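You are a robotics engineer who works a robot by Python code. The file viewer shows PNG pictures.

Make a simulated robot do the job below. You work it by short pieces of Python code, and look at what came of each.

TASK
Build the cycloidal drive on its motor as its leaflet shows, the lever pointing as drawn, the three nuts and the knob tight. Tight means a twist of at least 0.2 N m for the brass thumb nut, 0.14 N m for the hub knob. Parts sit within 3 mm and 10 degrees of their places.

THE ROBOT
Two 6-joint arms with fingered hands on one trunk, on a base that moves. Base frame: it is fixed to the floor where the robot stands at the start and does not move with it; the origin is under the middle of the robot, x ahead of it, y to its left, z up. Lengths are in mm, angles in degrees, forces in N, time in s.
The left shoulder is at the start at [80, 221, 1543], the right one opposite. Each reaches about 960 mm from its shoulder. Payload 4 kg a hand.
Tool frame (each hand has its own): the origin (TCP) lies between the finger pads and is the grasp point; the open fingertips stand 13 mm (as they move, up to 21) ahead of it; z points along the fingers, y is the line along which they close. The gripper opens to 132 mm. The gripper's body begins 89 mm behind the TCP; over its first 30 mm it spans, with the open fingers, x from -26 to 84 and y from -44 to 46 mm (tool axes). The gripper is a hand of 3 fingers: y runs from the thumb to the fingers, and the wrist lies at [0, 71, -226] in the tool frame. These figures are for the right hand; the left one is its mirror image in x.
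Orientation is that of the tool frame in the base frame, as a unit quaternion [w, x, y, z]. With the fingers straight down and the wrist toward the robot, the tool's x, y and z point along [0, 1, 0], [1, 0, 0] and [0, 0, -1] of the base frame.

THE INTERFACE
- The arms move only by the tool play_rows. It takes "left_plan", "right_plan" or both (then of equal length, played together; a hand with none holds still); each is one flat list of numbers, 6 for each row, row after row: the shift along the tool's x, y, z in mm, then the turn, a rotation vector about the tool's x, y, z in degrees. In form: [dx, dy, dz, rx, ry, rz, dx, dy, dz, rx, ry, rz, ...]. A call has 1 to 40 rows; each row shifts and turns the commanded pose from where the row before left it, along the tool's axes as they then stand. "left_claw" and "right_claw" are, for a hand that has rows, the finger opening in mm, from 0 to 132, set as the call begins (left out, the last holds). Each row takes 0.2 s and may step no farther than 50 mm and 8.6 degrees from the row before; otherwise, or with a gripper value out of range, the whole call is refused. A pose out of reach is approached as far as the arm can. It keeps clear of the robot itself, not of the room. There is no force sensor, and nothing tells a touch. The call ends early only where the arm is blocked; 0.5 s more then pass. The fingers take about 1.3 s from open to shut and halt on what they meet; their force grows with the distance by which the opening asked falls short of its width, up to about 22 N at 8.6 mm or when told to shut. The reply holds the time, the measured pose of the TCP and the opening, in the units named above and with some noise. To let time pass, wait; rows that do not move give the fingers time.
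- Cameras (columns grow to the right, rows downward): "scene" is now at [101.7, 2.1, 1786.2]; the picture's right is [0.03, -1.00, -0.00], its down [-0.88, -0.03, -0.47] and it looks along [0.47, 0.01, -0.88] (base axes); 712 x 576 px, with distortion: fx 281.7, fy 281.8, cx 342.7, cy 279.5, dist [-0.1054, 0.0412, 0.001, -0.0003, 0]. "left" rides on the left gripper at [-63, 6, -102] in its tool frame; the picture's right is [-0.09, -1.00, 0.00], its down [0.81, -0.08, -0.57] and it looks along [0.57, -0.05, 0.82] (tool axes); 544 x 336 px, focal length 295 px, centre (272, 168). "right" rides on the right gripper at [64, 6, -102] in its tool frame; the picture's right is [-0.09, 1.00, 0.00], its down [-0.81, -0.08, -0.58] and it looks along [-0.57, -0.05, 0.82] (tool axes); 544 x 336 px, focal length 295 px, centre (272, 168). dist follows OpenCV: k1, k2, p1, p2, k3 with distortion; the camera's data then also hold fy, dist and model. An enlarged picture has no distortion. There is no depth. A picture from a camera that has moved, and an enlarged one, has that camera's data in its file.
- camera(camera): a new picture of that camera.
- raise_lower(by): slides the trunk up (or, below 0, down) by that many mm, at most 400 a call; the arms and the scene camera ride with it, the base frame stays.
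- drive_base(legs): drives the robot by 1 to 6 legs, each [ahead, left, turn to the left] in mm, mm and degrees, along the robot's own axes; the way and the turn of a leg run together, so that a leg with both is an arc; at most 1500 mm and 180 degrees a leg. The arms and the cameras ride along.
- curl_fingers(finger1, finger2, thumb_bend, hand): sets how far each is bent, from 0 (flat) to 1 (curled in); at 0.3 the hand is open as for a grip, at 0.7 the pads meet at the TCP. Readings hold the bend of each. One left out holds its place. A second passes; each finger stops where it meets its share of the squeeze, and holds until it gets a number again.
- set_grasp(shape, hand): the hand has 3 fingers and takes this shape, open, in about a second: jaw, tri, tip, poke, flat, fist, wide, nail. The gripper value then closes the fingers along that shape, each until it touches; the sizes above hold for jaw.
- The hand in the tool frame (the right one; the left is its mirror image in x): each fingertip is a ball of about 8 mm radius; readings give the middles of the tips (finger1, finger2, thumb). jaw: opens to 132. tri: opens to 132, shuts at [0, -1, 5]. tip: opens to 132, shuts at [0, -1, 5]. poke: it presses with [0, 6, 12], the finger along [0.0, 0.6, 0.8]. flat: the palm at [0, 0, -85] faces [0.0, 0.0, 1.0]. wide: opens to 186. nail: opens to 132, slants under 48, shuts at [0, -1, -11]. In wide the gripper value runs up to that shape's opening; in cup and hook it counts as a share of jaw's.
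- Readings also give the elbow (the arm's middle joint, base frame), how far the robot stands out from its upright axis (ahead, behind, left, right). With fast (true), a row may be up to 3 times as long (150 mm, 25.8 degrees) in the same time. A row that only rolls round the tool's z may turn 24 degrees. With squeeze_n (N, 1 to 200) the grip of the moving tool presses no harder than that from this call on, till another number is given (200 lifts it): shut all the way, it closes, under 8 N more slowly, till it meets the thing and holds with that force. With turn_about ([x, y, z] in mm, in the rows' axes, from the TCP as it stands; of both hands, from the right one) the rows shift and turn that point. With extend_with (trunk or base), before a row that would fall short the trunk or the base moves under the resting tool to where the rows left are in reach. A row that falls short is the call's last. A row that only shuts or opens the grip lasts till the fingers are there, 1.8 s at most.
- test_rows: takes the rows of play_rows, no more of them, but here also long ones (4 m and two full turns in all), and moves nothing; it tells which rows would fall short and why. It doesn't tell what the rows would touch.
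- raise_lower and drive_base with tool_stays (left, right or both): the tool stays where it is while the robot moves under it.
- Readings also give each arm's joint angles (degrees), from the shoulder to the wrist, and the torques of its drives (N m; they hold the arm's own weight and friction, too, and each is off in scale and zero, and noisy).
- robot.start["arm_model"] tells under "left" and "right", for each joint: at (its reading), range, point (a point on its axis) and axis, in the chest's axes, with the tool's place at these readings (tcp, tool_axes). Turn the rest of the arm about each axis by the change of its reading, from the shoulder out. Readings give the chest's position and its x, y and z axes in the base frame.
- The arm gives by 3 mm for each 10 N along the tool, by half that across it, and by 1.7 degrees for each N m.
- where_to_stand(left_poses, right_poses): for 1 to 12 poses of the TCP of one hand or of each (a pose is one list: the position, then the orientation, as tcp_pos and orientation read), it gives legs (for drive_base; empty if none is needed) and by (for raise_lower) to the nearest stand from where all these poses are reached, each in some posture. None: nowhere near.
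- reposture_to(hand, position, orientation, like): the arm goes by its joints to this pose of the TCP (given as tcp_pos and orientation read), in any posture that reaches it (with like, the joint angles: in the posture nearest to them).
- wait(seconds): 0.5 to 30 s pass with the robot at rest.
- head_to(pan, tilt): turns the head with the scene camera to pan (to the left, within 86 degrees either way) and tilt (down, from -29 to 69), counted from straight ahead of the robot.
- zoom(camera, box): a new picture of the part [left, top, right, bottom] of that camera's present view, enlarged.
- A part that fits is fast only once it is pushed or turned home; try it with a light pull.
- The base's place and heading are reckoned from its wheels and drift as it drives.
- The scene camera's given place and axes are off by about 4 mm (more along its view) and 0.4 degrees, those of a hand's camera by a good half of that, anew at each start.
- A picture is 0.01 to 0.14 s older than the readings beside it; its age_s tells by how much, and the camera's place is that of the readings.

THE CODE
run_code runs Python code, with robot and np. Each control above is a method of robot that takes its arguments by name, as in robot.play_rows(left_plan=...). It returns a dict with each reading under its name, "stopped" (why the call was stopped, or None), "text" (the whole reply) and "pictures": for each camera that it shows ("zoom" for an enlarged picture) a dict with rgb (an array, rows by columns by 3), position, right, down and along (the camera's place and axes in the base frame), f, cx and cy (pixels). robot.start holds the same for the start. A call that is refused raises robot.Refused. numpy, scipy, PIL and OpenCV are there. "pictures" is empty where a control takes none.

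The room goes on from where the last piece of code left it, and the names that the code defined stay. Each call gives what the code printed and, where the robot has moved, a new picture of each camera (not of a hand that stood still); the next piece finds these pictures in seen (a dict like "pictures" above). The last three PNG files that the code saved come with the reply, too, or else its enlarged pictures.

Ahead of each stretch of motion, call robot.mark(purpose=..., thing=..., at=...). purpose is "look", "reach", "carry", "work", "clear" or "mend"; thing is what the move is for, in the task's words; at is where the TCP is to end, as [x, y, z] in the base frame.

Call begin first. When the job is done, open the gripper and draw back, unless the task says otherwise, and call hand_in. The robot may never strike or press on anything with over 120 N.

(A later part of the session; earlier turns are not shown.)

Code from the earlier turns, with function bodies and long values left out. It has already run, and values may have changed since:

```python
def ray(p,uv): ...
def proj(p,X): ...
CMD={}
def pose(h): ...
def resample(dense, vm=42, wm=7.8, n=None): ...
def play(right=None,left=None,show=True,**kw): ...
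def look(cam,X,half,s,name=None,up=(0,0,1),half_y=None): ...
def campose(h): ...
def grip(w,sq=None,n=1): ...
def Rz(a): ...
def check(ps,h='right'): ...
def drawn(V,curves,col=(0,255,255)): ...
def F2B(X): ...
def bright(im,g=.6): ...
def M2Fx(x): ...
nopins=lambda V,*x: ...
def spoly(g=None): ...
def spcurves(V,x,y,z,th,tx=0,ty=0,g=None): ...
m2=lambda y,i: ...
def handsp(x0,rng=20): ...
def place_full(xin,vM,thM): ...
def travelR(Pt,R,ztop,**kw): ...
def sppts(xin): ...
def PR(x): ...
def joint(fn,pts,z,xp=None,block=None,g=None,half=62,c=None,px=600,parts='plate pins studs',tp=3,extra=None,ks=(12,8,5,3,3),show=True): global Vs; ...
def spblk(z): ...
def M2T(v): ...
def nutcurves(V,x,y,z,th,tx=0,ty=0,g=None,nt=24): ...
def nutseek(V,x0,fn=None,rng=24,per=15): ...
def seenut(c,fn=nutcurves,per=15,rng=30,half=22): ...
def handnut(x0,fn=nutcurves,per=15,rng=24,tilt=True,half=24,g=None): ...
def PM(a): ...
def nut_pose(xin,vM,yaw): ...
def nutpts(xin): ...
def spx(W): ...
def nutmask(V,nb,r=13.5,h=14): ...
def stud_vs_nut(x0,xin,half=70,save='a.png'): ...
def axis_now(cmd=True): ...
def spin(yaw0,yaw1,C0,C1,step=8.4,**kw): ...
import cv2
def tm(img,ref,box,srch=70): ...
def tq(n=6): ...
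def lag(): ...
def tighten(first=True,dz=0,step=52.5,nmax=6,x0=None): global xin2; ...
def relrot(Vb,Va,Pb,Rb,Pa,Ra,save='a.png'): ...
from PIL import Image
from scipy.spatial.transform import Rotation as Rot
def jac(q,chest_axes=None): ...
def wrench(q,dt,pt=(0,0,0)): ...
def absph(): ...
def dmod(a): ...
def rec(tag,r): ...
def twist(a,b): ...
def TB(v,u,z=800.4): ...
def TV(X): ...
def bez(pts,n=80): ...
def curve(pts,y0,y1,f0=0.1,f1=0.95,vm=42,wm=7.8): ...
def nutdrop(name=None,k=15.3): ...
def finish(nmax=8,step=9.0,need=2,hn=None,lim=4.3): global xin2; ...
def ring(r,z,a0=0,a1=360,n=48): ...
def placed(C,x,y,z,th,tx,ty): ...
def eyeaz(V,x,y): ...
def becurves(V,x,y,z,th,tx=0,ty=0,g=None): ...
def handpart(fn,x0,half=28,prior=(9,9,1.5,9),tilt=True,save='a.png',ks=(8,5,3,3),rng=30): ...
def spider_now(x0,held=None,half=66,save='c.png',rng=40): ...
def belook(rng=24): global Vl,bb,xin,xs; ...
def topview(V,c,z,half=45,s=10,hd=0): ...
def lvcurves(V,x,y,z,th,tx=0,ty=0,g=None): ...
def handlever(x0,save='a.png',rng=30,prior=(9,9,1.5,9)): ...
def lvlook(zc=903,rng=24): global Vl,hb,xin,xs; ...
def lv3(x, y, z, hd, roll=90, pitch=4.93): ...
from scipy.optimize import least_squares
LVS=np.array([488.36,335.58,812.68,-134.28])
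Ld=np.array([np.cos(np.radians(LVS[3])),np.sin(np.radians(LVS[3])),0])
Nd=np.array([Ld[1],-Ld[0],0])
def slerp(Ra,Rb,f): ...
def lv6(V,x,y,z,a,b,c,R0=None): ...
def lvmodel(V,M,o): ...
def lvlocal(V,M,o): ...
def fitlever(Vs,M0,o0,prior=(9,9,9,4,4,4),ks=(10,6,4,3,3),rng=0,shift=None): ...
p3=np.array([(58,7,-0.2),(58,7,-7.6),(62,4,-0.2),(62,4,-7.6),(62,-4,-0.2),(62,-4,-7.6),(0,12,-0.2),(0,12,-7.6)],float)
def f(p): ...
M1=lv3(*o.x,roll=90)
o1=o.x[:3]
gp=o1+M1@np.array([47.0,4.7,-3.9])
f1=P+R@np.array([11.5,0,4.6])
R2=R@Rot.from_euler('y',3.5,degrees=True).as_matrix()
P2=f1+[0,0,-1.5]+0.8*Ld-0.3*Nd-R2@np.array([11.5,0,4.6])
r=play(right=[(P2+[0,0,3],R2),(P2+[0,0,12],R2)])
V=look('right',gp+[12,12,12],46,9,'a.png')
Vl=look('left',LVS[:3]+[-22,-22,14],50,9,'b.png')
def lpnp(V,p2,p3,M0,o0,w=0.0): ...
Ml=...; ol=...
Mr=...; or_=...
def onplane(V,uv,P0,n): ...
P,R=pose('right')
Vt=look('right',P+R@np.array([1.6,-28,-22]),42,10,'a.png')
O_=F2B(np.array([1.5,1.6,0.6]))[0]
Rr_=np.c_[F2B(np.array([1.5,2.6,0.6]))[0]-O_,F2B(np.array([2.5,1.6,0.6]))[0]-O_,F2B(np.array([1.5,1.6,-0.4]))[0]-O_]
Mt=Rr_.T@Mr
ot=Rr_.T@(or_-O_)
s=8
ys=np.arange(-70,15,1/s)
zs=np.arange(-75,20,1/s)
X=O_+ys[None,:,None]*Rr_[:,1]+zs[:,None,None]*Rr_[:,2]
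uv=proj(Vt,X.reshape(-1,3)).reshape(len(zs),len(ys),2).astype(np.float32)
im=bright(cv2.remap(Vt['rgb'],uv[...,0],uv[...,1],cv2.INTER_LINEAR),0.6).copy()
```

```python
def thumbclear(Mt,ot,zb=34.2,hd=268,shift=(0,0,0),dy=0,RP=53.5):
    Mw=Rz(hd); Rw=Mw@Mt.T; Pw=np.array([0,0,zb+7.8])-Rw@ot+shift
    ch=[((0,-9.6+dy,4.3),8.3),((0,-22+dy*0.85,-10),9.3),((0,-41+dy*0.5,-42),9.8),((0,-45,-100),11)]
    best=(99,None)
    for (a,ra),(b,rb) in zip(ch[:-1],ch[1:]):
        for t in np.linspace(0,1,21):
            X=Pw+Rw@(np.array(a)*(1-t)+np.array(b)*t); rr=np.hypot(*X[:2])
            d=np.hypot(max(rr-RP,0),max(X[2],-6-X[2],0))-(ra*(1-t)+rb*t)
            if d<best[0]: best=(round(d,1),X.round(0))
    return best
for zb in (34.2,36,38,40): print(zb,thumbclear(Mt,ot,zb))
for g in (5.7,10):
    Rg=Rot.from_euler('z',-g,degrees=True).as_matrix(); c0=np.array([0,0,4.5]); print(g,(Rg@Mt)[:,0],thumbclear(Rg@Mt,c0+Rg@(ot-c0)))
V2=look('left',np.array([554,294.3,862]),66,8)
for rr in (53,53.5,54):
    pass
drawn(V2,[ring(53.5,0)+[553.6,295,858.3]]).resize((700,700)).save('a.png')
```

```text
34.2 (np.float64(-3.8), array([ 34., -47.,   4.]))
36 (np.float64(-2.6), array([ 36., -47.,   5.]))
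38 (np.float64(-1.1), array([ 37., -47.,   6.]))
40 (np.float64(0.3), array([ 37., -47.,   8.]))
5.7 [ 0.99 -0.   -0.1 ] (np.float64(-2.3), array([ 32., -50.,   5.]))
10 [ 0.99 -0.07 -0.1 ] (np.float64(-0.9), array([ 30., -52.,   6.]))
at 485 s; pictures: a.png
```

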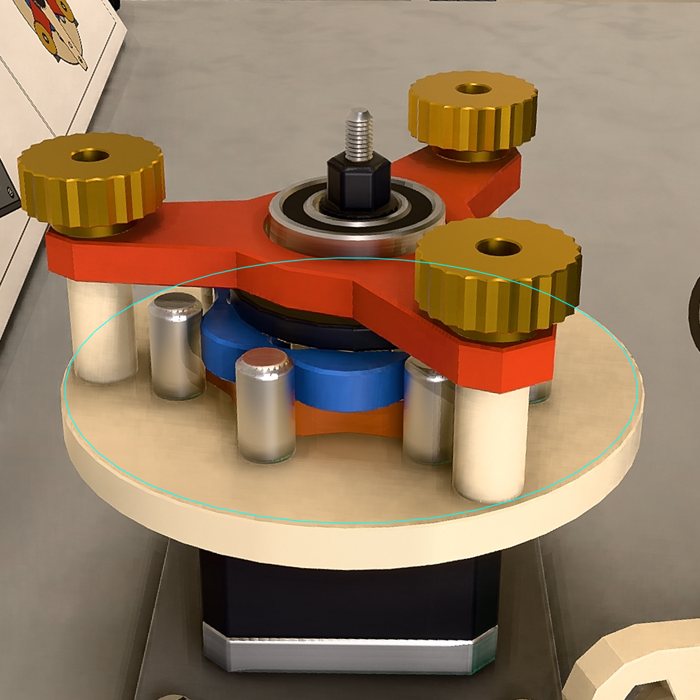

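```python
def Mworld(hd,pitch,roll): return Rz(hd)@Rot.from_euler('y',-pitch,degrees=True).as_matrix()@Rot.from_euler('x',roll,degrees=True).as_matrix()
def thumbclear(Mt,ot,zb=34.2,hd=268,pitch=0,roll=0,shift=(0,0,0),dy=0,RP=55):
    Mw=Mworld(hd,pitch,roll); Rw=Mw@Mt.T; Pw=np.array([0,0,zb])+Mw@[0,0,7.8]-Rw@ot+shift
    ch=[((0,-9.6+dy,4.3),8.3),((0,-22+dy*0.85,-10),9.3),((0,-41+dy*0.5,-42),9.8),((0,-45,-100),11)]
    best=(99,None)
    for (a,ra),(b,rb) in zip(ch[:-1],ch[1:]):
        for t in np.linspace(0,1,21):
            X=Pw+Rw@(np.array(a)*(1-t)+np.array(b)*t); rr=np.hypot(*X[:2])
            d=np.hypot(max(rr-RP,0),max(X[2],-6-X[2],0))-(ra*(1-t)+rb*t)
            if d<best[0]: best=(round(float(d),1),X.round(0))
    return best
for p_,r_ in ((0,0),(4.5,0),(4.5,2),(4.5,-2),(6,2)):
    print(p_,r_,[thumbclear(Mt,ot,zb,pitch=p_,roll=r_)[0] for zb in (35.3,36.5,38,40)])
Mw=Mworld(195.3,4.5,2); Rq=Mw@Mt.T
HC=np.array([557.9,290.8,857.3]); Pq=HC+[0,0,35.3]+Mw@[0,0,7.8]-Rq@ot; print(Pq,Rq.T)
P,R=CMD['right']; Pq1=Pq+[0,0,24]
B=bez([P,P+[-22,8,60],P+[-25,-5,125],np.r_[Pq1[:2]+[-35,-8],960],Pq1+[-3,0,22],Pq1],140)
s=np.r_[0,np.cumsum(np.linalg.norm(np.diff(B,axis=0),axis=1))]; s/=s[-1]; g=np.clip((s-0.12)/0.72,0,1); g=g*g*(3-2*g)
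dense=[(p,slerp(R,Rq,k)) for p,k in zip(B,g)]
ps=resample(dense,vm=26,wm=7); print(len(ps),check(ps))
for p,Rr in ps:
    hx=p+Rr@(ot+Mt@[-6,0,-4]); k2=p+Rr@[0,-41,-42]
    print(p.round(0),'head',(hx-HC).round(0),round(np.hypot(*(hx-HC)[:2])),'knuckle',(k2-HC).round(0),round(np.hypot(*(k2-HC)[:2])))
```

```text
0 0 [-4.1, -3.2, -2.2, -0.7]
4.5 0 [-0.2, 0.7, 1.8, 3.3]
4.5 2 [1.2, 2.1, 3.3, 4.8]
4.5 -2 [-1.6, -0.7, 0.3, 1.8]
6 2 [2.5, 3.5, 4.6, 6.2]
[516.48 270.3  899.23] [[-0.99 -0.16 -0.02]
 [-0.02  0.01  1.  ]
 [-0.16  0.99 -0.01]]
18 True
[460. 297. 832.] head [-58.  41. -29.] 71 knuckle [-74. -28.  16.] 79
[456. 299. 847.] head [-63.  42. -14.] 75 knuckle [-79. -27.  31.] 83
[451. 299. 867.] head [-67.  42.   7.] 79 knuckle [-82. -30.  47.] 87
[450. 298. 878.] head [-67.  40.  18.] 79 knuckle [-82. -35.  53.] 89
[449. 297. 887.] head [-67.  39.  28.] 78 knuckle [-82. -39.  55.] 91
[449. 296. 894.] head [-67.  37.  36.] 76 knuckle [-82. -43.  56.] 93
[450. 294. 901.] head [-66.  34.  43.] 74 knuckle [-82. -47.  57.] 94
[450. 293. 908.] head [-64.  32.  50.] 72 knuckle [-81. -50.  56.] 96
[452. 291. 914.] head [-62.  29.  56.] 69 knuckle [-81. -53.  56.] 97
[454. 289. 920.] head [-59.  26.  62.] 65 knuckle [-81. -55.  55.] 98
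[456. 287. 926.] head [-56.  23.  68.] 61 knuckle [-80. -56.  54.] 98
[460. 285. 932.] head [-52.  19.  73.] 55 knuckle [-79. -58.  54.] 98
[465. 282. 937.] head [-47.  15.  78.] 49 knuckle [-77. -59.  53.] 97
[472. 278. 942.] head [-39.  11.  83.] 41 knuckle [-73. -59.  52.] 94
[483. 274. 945.] head [-28.   6.  85.] 28 knuckle [-65. -60.  50.] 89
[505. 270. 940.] head [-5.  1. 79.] 5 knuckle [-45. -63.  42.] 77
[515. 270. 928.] head [ 5.  2. 68.] 5 knuckle [-35. -62.  30.] 72
[516. 270. 923.] head [ 6.  2. 63.] 6 knuckle [-34. -62.  25.] 71
at 485 s; pictures: scene
```

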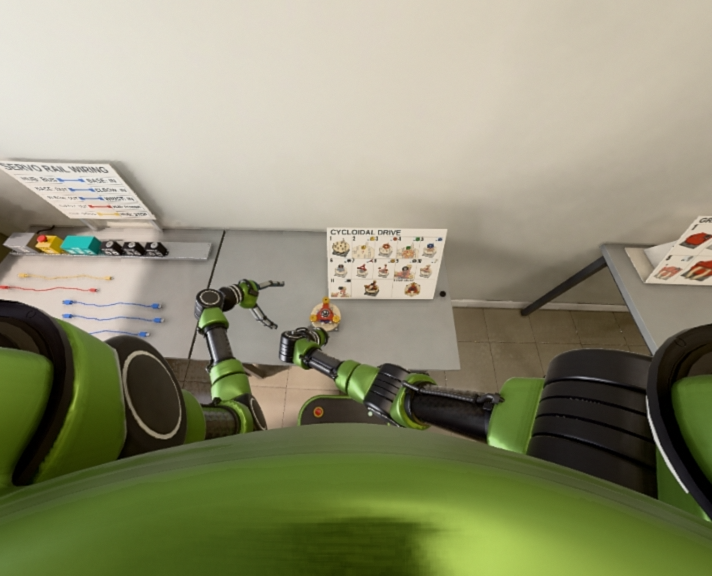

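```python
r=play(right=ps); print(r['right_fingertips'],r['right_joint angles'])
Vl=look('left',np.array([535,289,908]),52,9,'b.png',half_y=40)
V=look('right',np.array([540,283,908]),46,9,'a.png')
S=look('scene',np.array([535,283,905]),60,7,'c.png')
```

```text
right t 489.5 pos [513.9 267.6 922.7] err [-2.58 -2.7  -0.53] rot err [-0.27 -0.28  0.42] yaw 99.8 w 4.6
[[12.2, 12.2, 4.6], [-11.8, 9.5, 6.1], [0.5, -9.6, 4.3]] [-13.6, -0.6, 0.0, 59.2, 59.6, -54.1, -104.8]
at 490 s; pictures: scene, right, b.png, a.png, c.png
```

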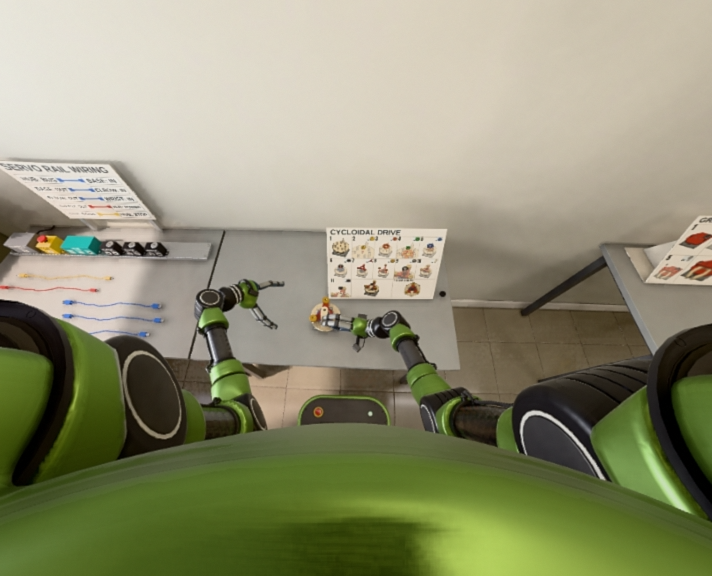

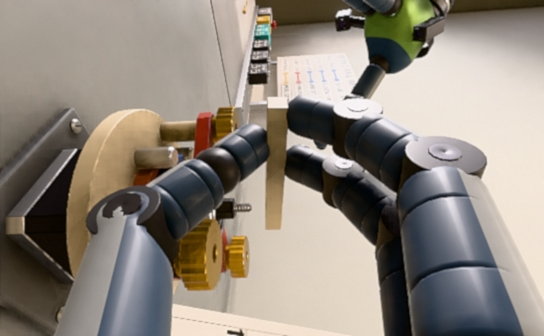

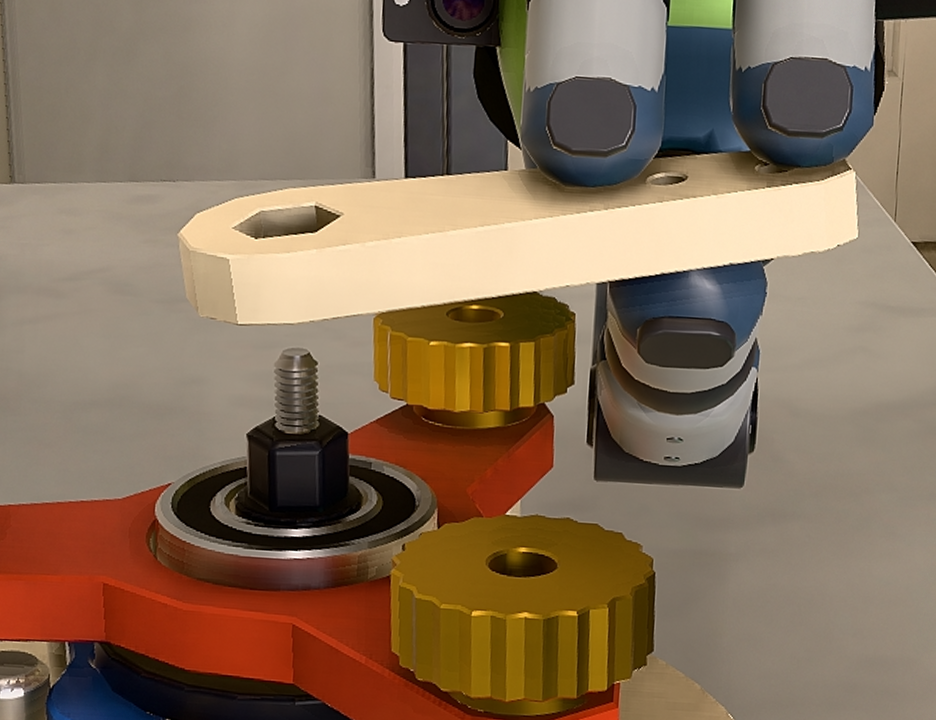

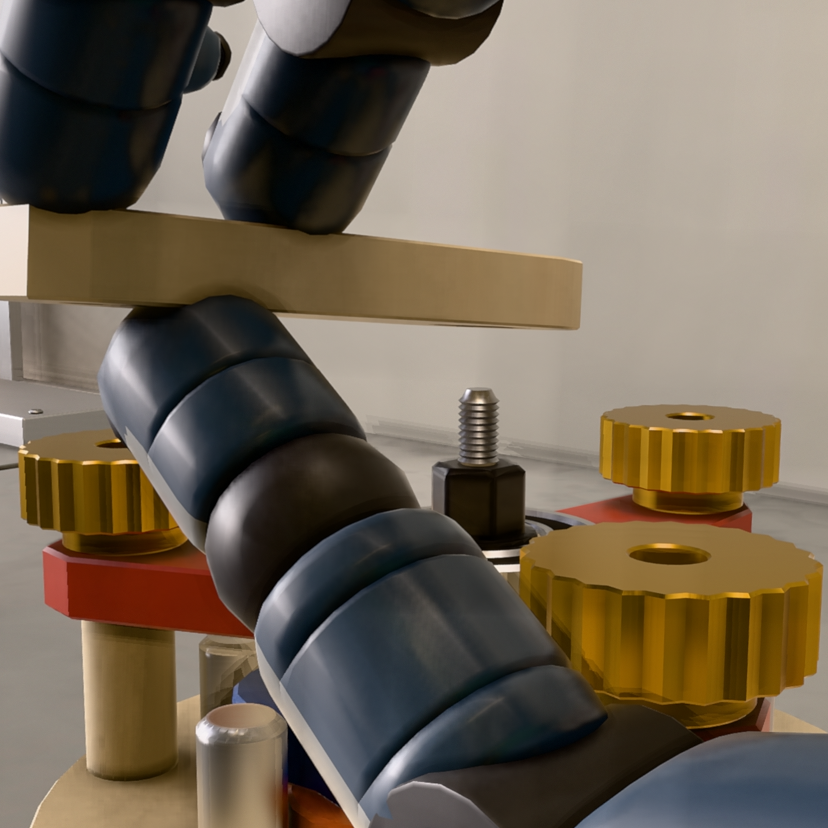

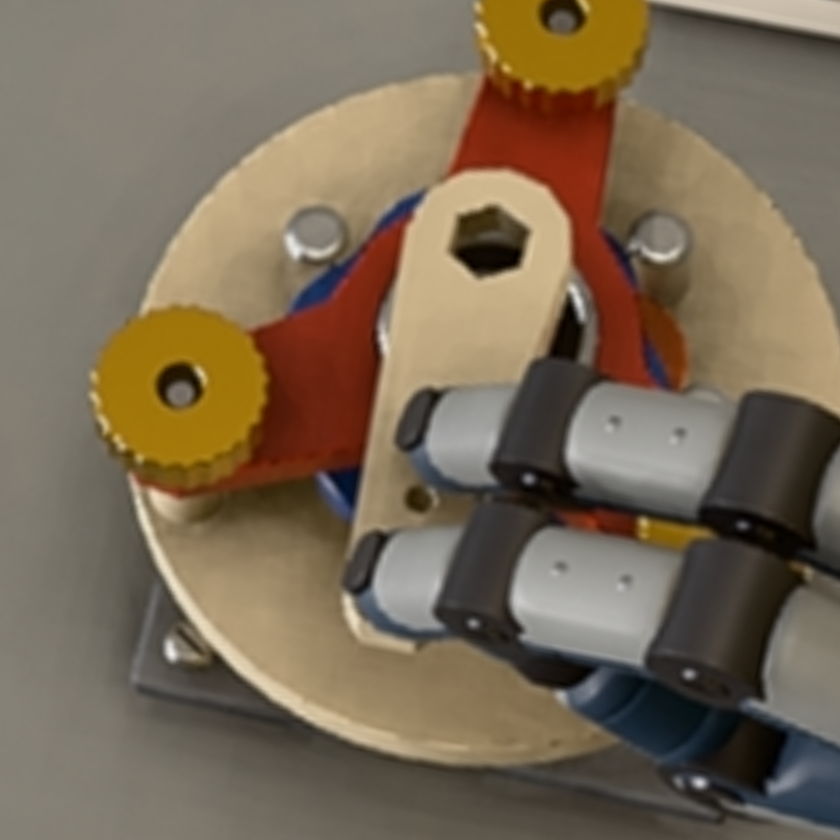

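```python
A_=np.array([555.5,289.5,908.8])
def anchor(V,uvs,Xs):
    V=dict(V); sh=[]
    for uv,X in zip(uvs,Xs):
        o,d=ray(V,uv); d=d/np.linalg.norm(d); e=np.array(X)-o; sh.append(e-d*np.dot(e,d))
    print('shift',np.round(sh,1)); V['position']=V['position']+np.mean(sh,0); V.pop('eye',None); return V
def nutp(k): a=np.radians(17.1+120*k); return np.array([A_[0]+47*np.cos(a),A_[1]+47*np.sin(a),901.3])
Al=anchor(Vl,[(294,351),(522,562),(475,314)],[A_,nutp(1),nutp(2)])
Ar=anchor(V,[(479,391),(689,416),(670,554)],[A_,nutp(0),nutp(2)])
As=anchor(S,[(563,14),(182,385)],[nutp(0),nutp(1)])
obs=[(Al,[(233,227),(342,213),(179,234),(188,249),(231,256),(236,324),(196,316),(857,170),(858,238),(667,179)],
         [(-6.2,0,0),(6.2,0,0),(-12,0,-.2),(-10.39,-6,-.2),(-6,-10.39,-.2),(-6,-10.39,-7.7),(-10.39,-6,-7.7),(62,-4,-.2),(62,-4,-7.7),(42,0,0)]),
     (Ar,[(28,206),(27,299),(582,262),(579,328)],[(58,7,-.2),(58,7,-7.7),(-10.39,6,-.2),(-10.39,6,-7.7)]),
     (As,[(489,241),(420,499),(497,204),(482,277)],[(0,0,0),(42,0,0),(-6.2,0,0),(6.2,0,0)])]
def multi(obs,M0,o0):
    def f(p):
        M=Rot.from_rotvec(np.radians(p[3:])).as_matrix()@M0
        return np.concatenate([(proj(V,np.array(p3,float)@M.T+p[:3])-np.array(p2,float)).ravel() for V,p2,p3 in obs])
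    o=least_squares(f,np.r_[o0,0,0,0],loss='soft_l1',f_scale=2); print(np.round(o.fun,0)); return Rot.from_rotvec(np.radians(o.x[3:])).as_matrix()@M0,o.x[:3]
def lvrep(M,o):
    b=o+M@[0,0,-7.8]; d=TV(b-A_); hd=np.degrees(np.arctan2(M[1,0],M[0,0]))%360
    print('hole bottom rel hub v,u',d[:2],'z in M',round(b[2]-857.3,1),'heading',round(hd,1),'pitch',round(np.degrees(np.arcsin(M[2,0])),1),'roll',round(np.degrees(np.arcsin(M[2,1])),1))
Mc,oc=multi(obs,Mw,A_+[0,0,15]); lvrep(Mc,oc)
drawn(Al,lvmodel(Al,Mc,oc)).save('b.png'); drawn(Ar,lvmodel(Ar,Mc,oc)).save('a.png'); drawn(As,lvmodel(As,Mc,oc)).save('c.png')
```

```text
shift [[ 0.5 -0.2  1.1]
 [-0.3 -1.1  2.4]
 [ 0.1 -0.7  2.3]]
shift [[ 2.  -1.3 -0. ]
 [ 1.3 -1.   0.7]
 [ 1.2 -0.6  1.1]]
shift [[-1.5  5.4  0.5]
 [-2.6  5.5  0.4]]
[  0.  -1.   2.   2.   3.  -1.   2.  -1.  -5.   0.  -0.  -2.   4.  -3.  -2.   5.   1.   3.   1.   3.  44.  -1.  41.  -6.  -5.   8.  -6.   4.   4.  -1. -15.
  -5.   9.  -0.  -2.   0.]
hole bottom rel hub v,u [-1.11 -0.01] z in M 60.0 heading 193.1 pitch 6.2 roll 1.6
at 490 s; pictures: b.png, a.png, c.png
```

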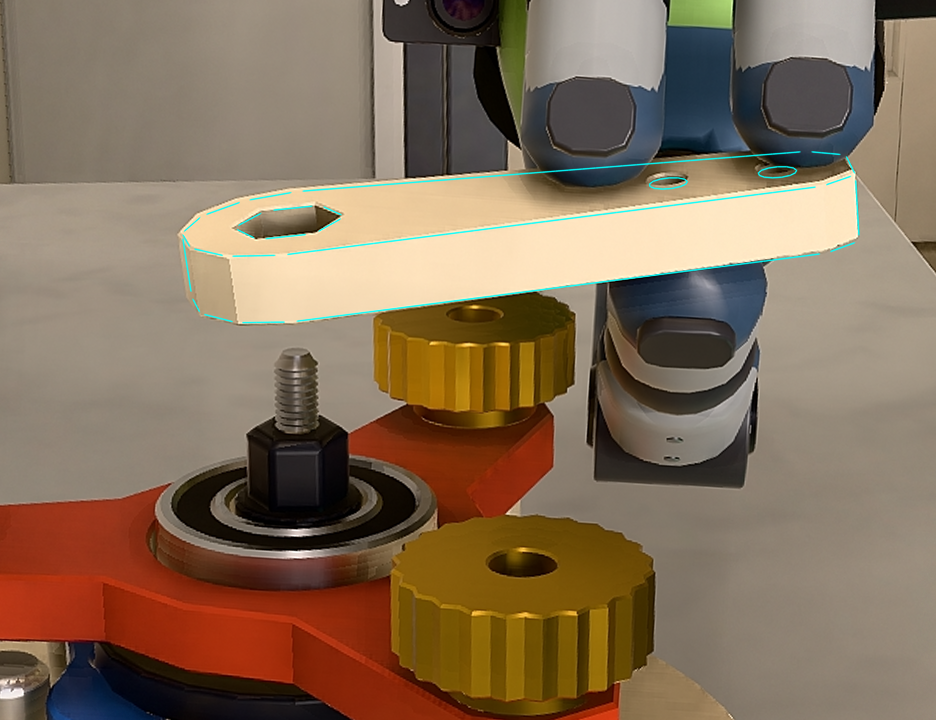

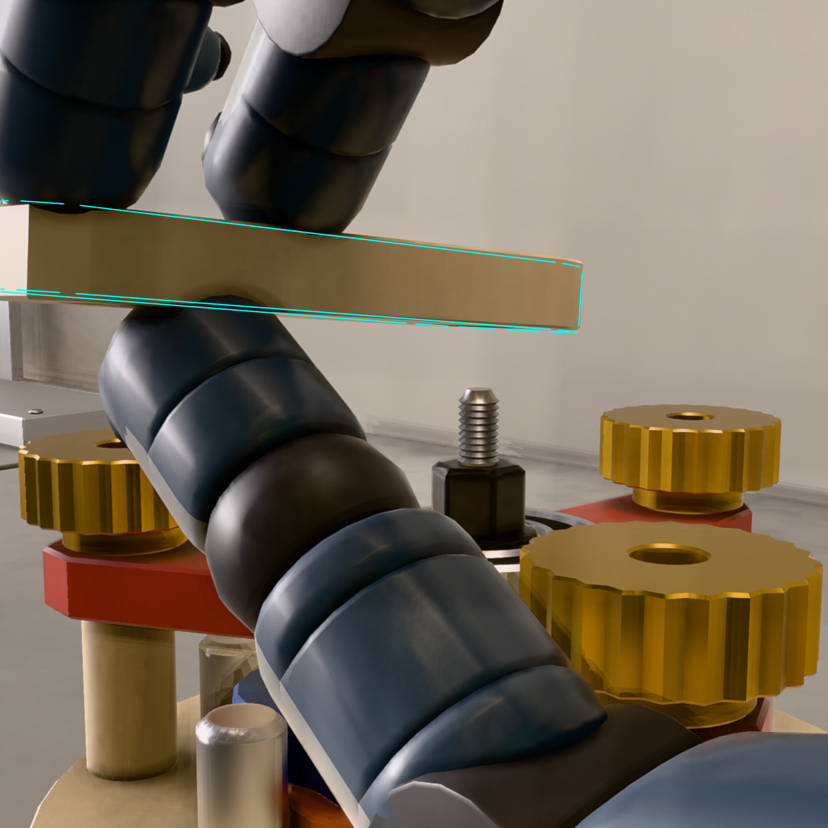

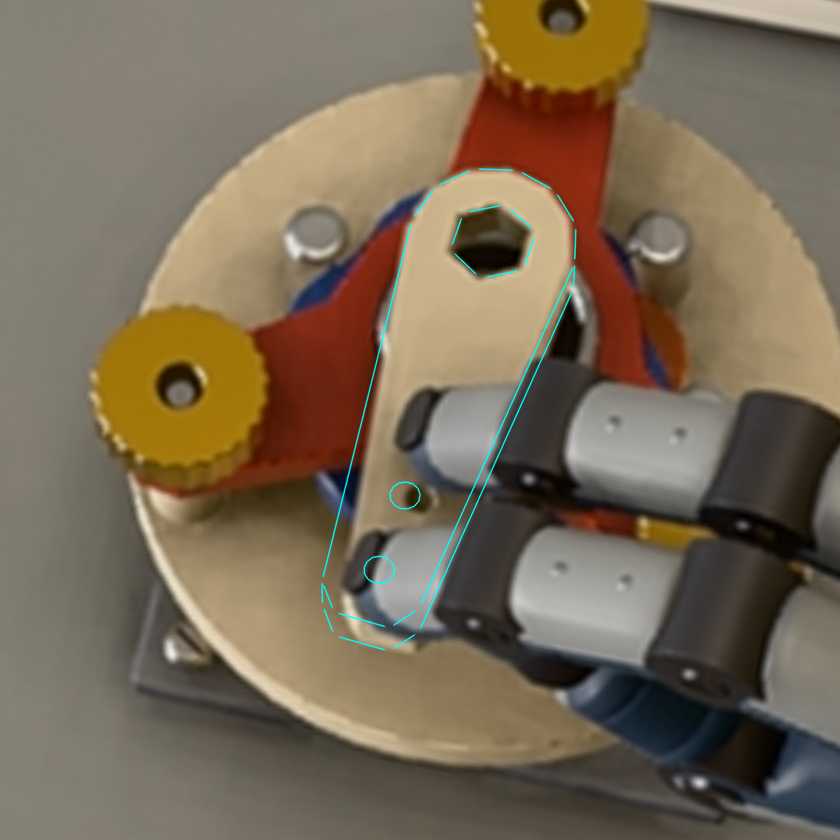

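```python
obs[1]=(Ar,[(28,206),(27,299),(582,262),(579,328)],[(62,4,-.2),(62,4,-7.7),(-10.39,6,-.2),(-10.39,6,-7.7)])
Mc,oc=multi(obs,Mw,A_+[0,0,15]); lvrep(Mc,oc)
Image.fromarray(np.hstack([np.array(drawn(X_,lvmodel(X_,Mc,oc)).resize((620,int(620*X_['rgb'].shape[0]/X_['rgb'].shape[1]))).crop((0,0,620,620))) for X_ in (Ar,As)])).save('a.png')
```

```text
[-1. -2.  2.  1.  1. -1.  4. -0. -1.  2.  3. -1.  5. -3. -4.  4. -3.  1. -1.  1.  1. -0.  0. -4. -6.  5. -6.  1.  4. -1. -3. -0.  6. -2. -0.  0.]
hole bottom rel hub v,u [-0.97 -0.16] z in M 60.1 heading 195.6 pitch 5.6 roll 2.8
at 490 s; pictures: a.png
```

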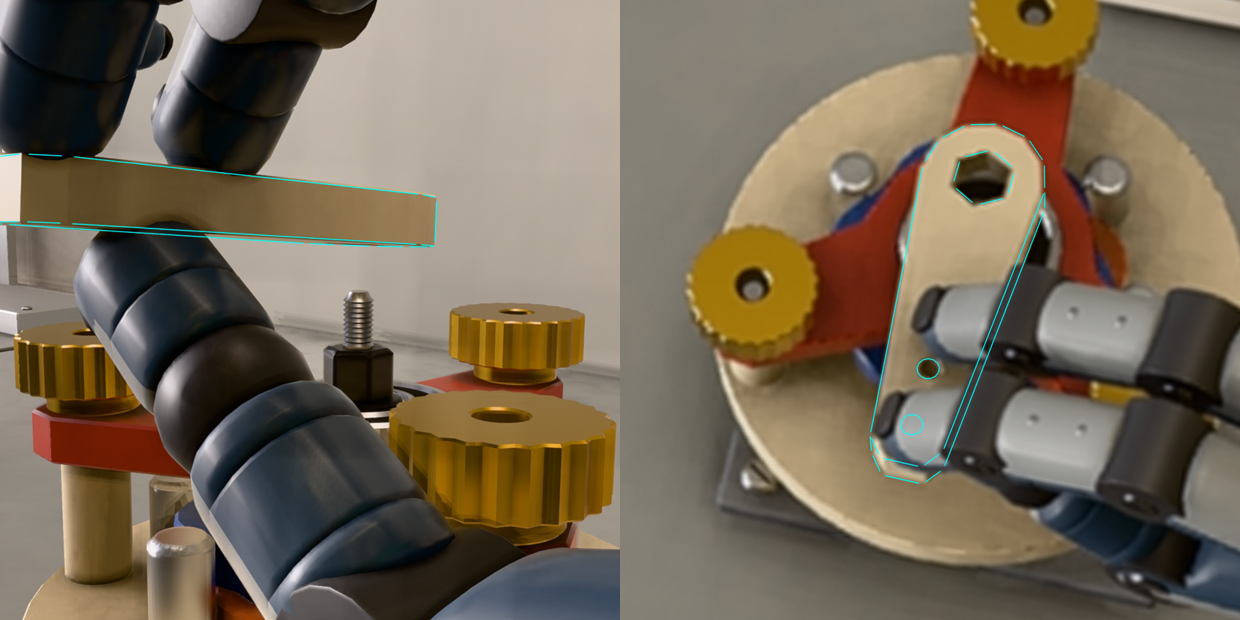

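```python
def lvmove(Mnew,bnew,fr=(1,),latfirst=True):
    """move the held lever so that its orientation is Mnew and its hole bottom is at bnew (anchored frame)"""
    global Mc,oc
    P,R=CMD['right']; b=oc+Mc@[0,0,-7.8]; bt=P+R@(ot+Mt@[0,0,-7.8]); dR=Mnew@Mc.T; d=np.array(bnew)-b; ps=[]
    for f in fr:
        ps.append((bt+d*np.array([1,1,f] if latfirst else [f,f,f])+dR@(P-bt),dR@R))
    r=play(right=ps); Mc=Mnew.copy(); oc=np.array(bnew)-Mnew@[0,0,-7.8]; return r
def lvviews():
    global Vl,V,S
    Vl=look('left',np.array([540,290,897]),44,11,None,half_y=32)
    V=look('right',np.array([548,286,897]),36,11)
    S=look('scene',np.array([540,284,897]),60,7)
    Image.fromarray(Vl['rgb']).save('b.png'); Image.fromarray(V['rgb']).save('a.png'); Image.fromarray(S['rgb']).save('c.png')
r=lvmove(Mworld(195.3,4.0,1.5),np.r_[A_[:2],857.3+44.0],fr=(0.25,0.6,0.85,1)); print(r['right_fingertips'])
lvviews()
```

```text
right t 490.9 pos [514.4 268.6 905.1] err [-2.67 -2.3  -0.62] rot err [-0.07  0.01  0.5 ] yaw 99.4 w 4.6
[[12.2, 12.2, 4.6], [-11.8, 9.5, 6.1], [0.5, -9.6, 4.3]]
at 491 s; pictures: scene, right, b.png, a.png, c.png
```

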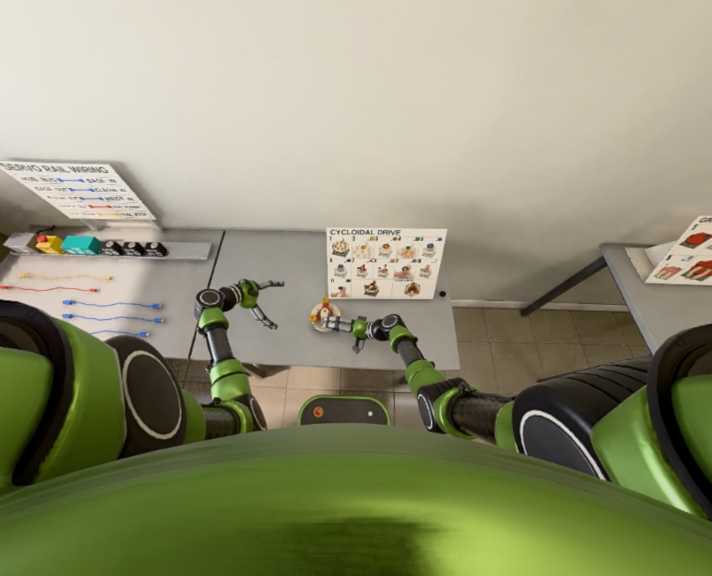

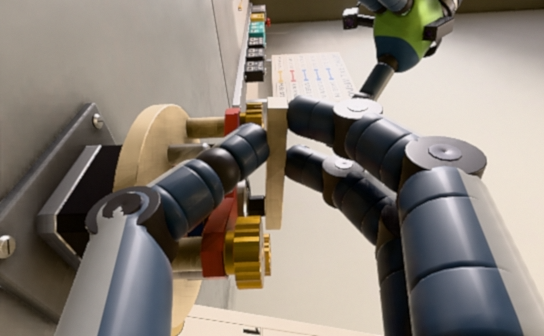

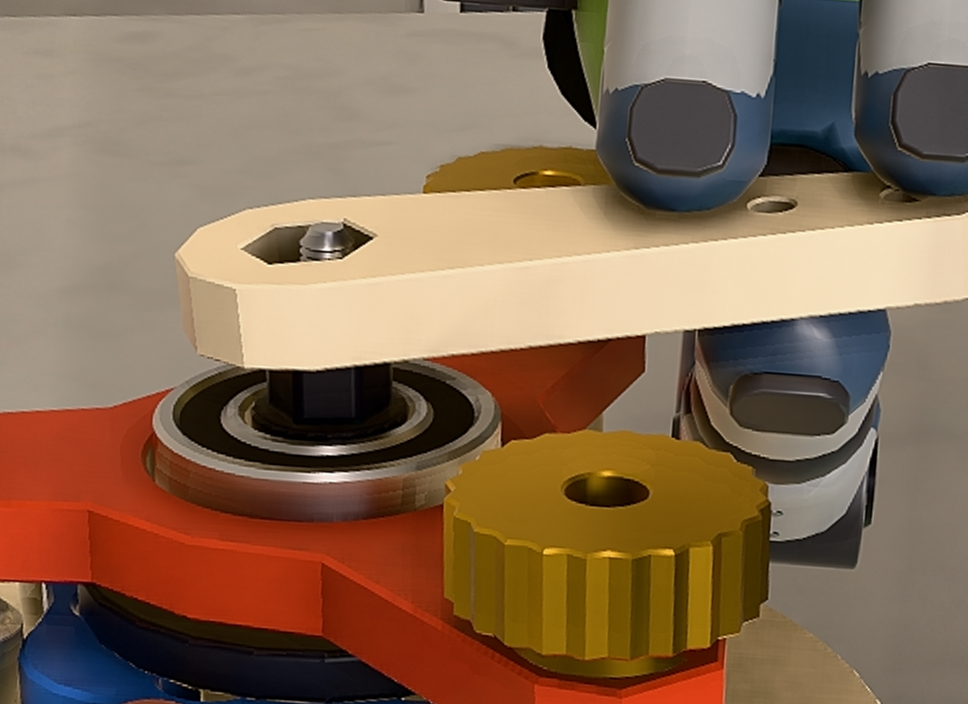

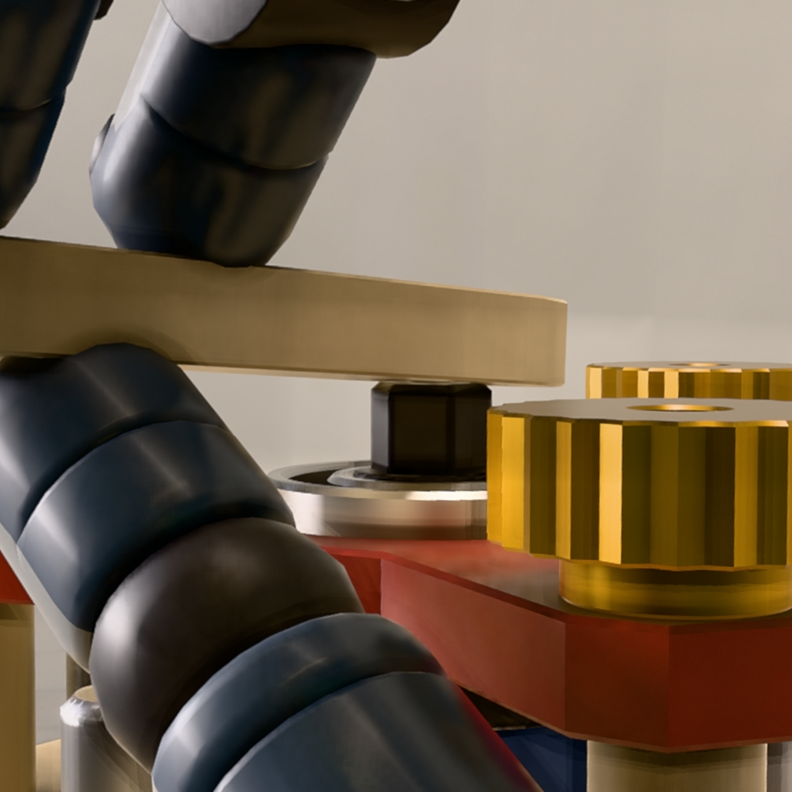

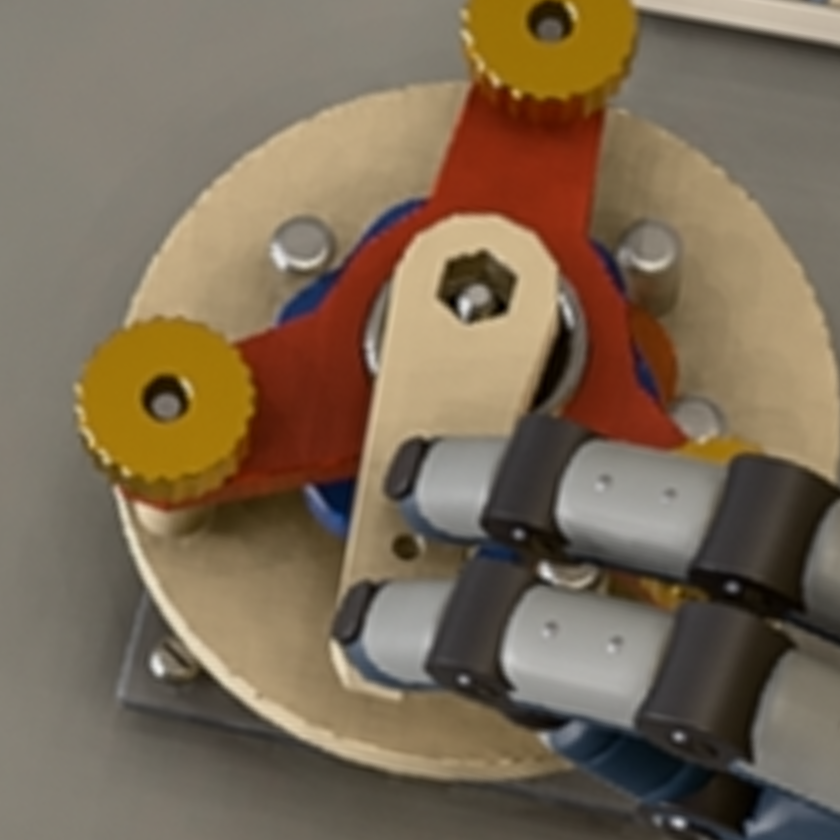

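```python
P,R=CMD['right']; d=TB(-1.2,-0.25,0)
r=play(right=[(P+d+[0,0,z],R) for z in (-0.3,-2,-4,-6)]); print(r['right_fingertips'],r['right_joint torques'])
lvviews()
```

```text
right t 492.3 pos [511.7 268.7 900.2] err [-4.3  -1.61  0.48] rot err [-0.07  0.01  0.5 ] yaw 99.4 w 2.2
[[12.3, 9.8, 4.5], [-12.1, 7.2, 3.7], [-0.1, -5.6, 2.6]] [-1.12, 8.42, 0.38, 4.36, 0.72, -0.28, 0.01]
at 492 s; pictures: scene, right, b.png, a.png, c.png
```

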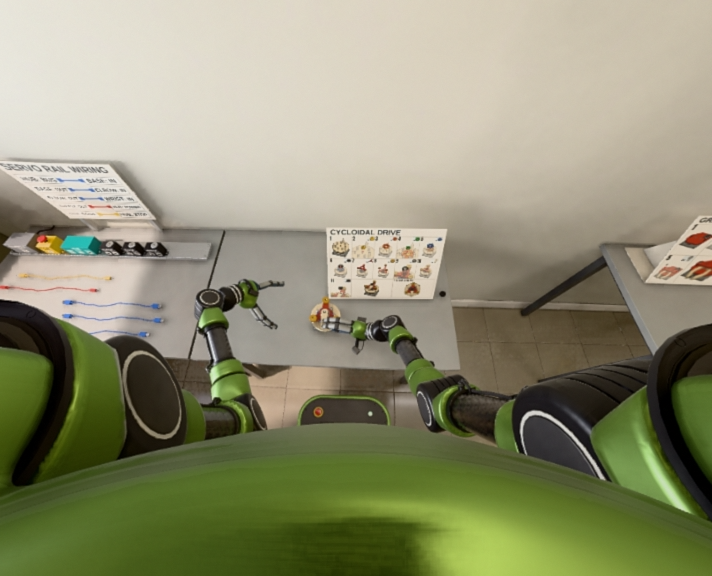

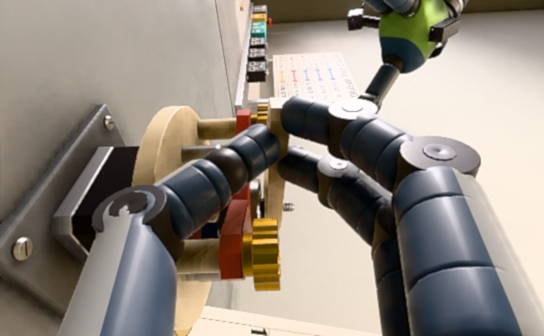

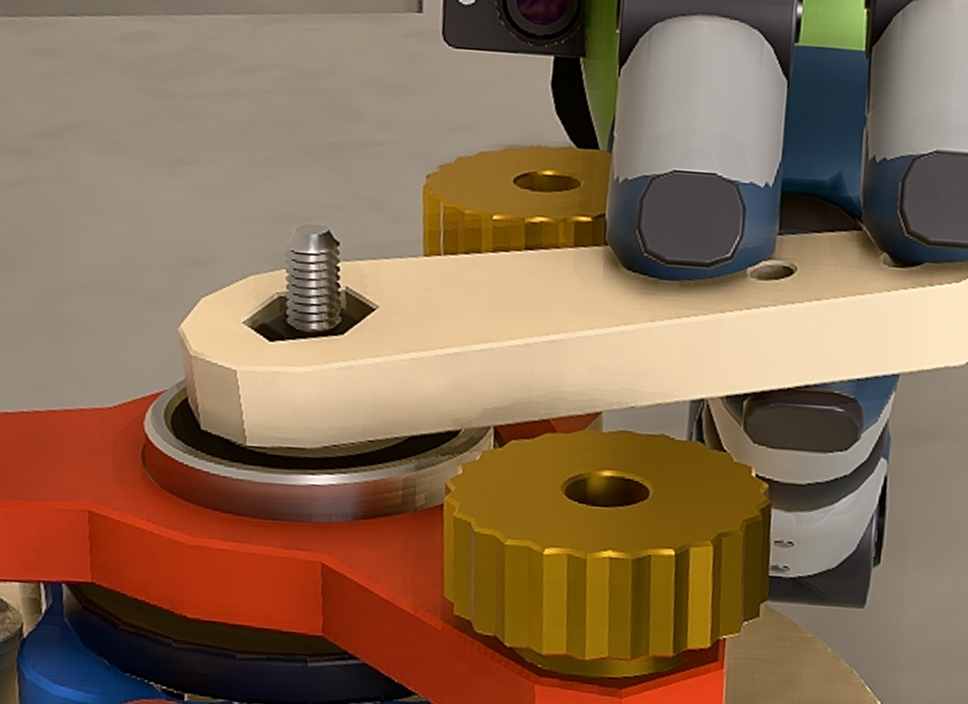

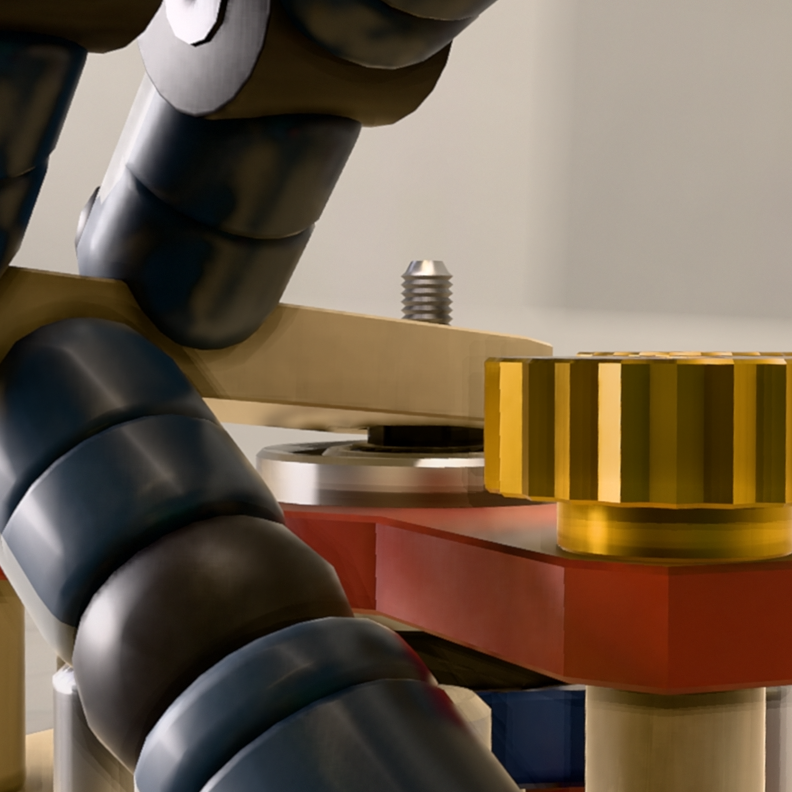

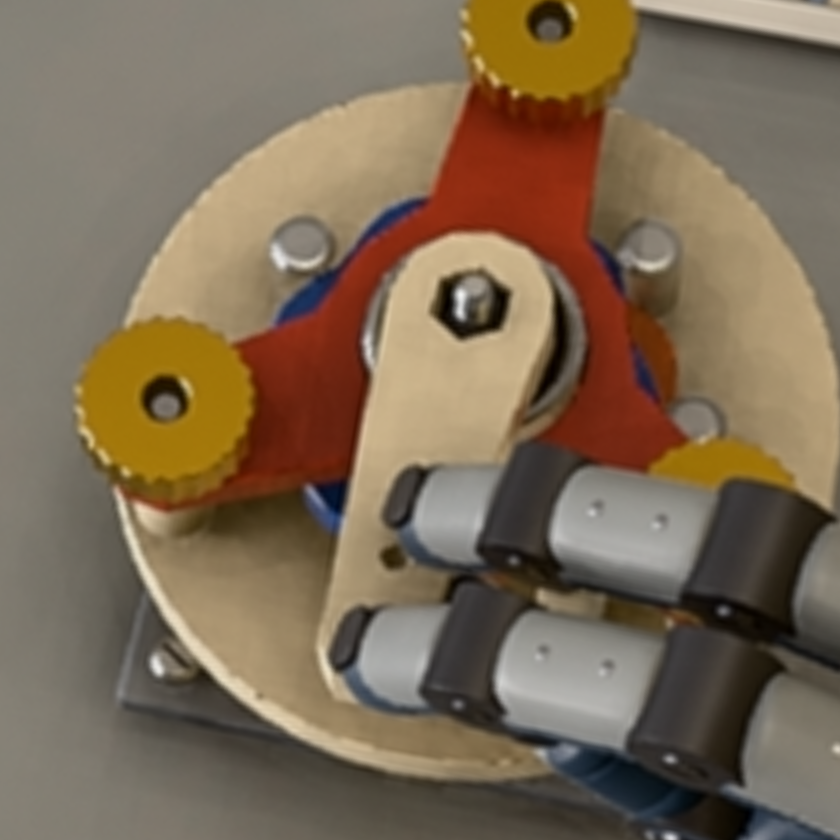

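```python
robot.mark(purpose='clear',thing='lever',at=[521,232,905])
P,R=CMD['right']; zt=R[:,2]; xt=R[:,0]
r=play(right=[(P-zt*a+xt*b+[0,0,c_],R) for a,b,c_ in ((1.5,0,0.5),(6,0.5,1.5),(16,1.5,2),(28,3,3))],right_claw=15,squeeze_n=200); print(r['right_fingertips'],r['right_joint torques'])
lvviews()
```

```text
right t 493.6 pos [514.4 239.8 901. ] err [-2.98 -2.39 -1.21] rot err [-0.07  0.01  0.34] yaw 99.2 w 13.9
[[11.7, 16.2, 5.9], [-12.5, 14.5, 4.5], [0.0, -15.7, 3.7]] [-0.28, 6.91, 0.29, 4.22, 0.67, -0.52, -0.12]
at 494 s; pictures: scene, right, b.png, a.png, c.png
```

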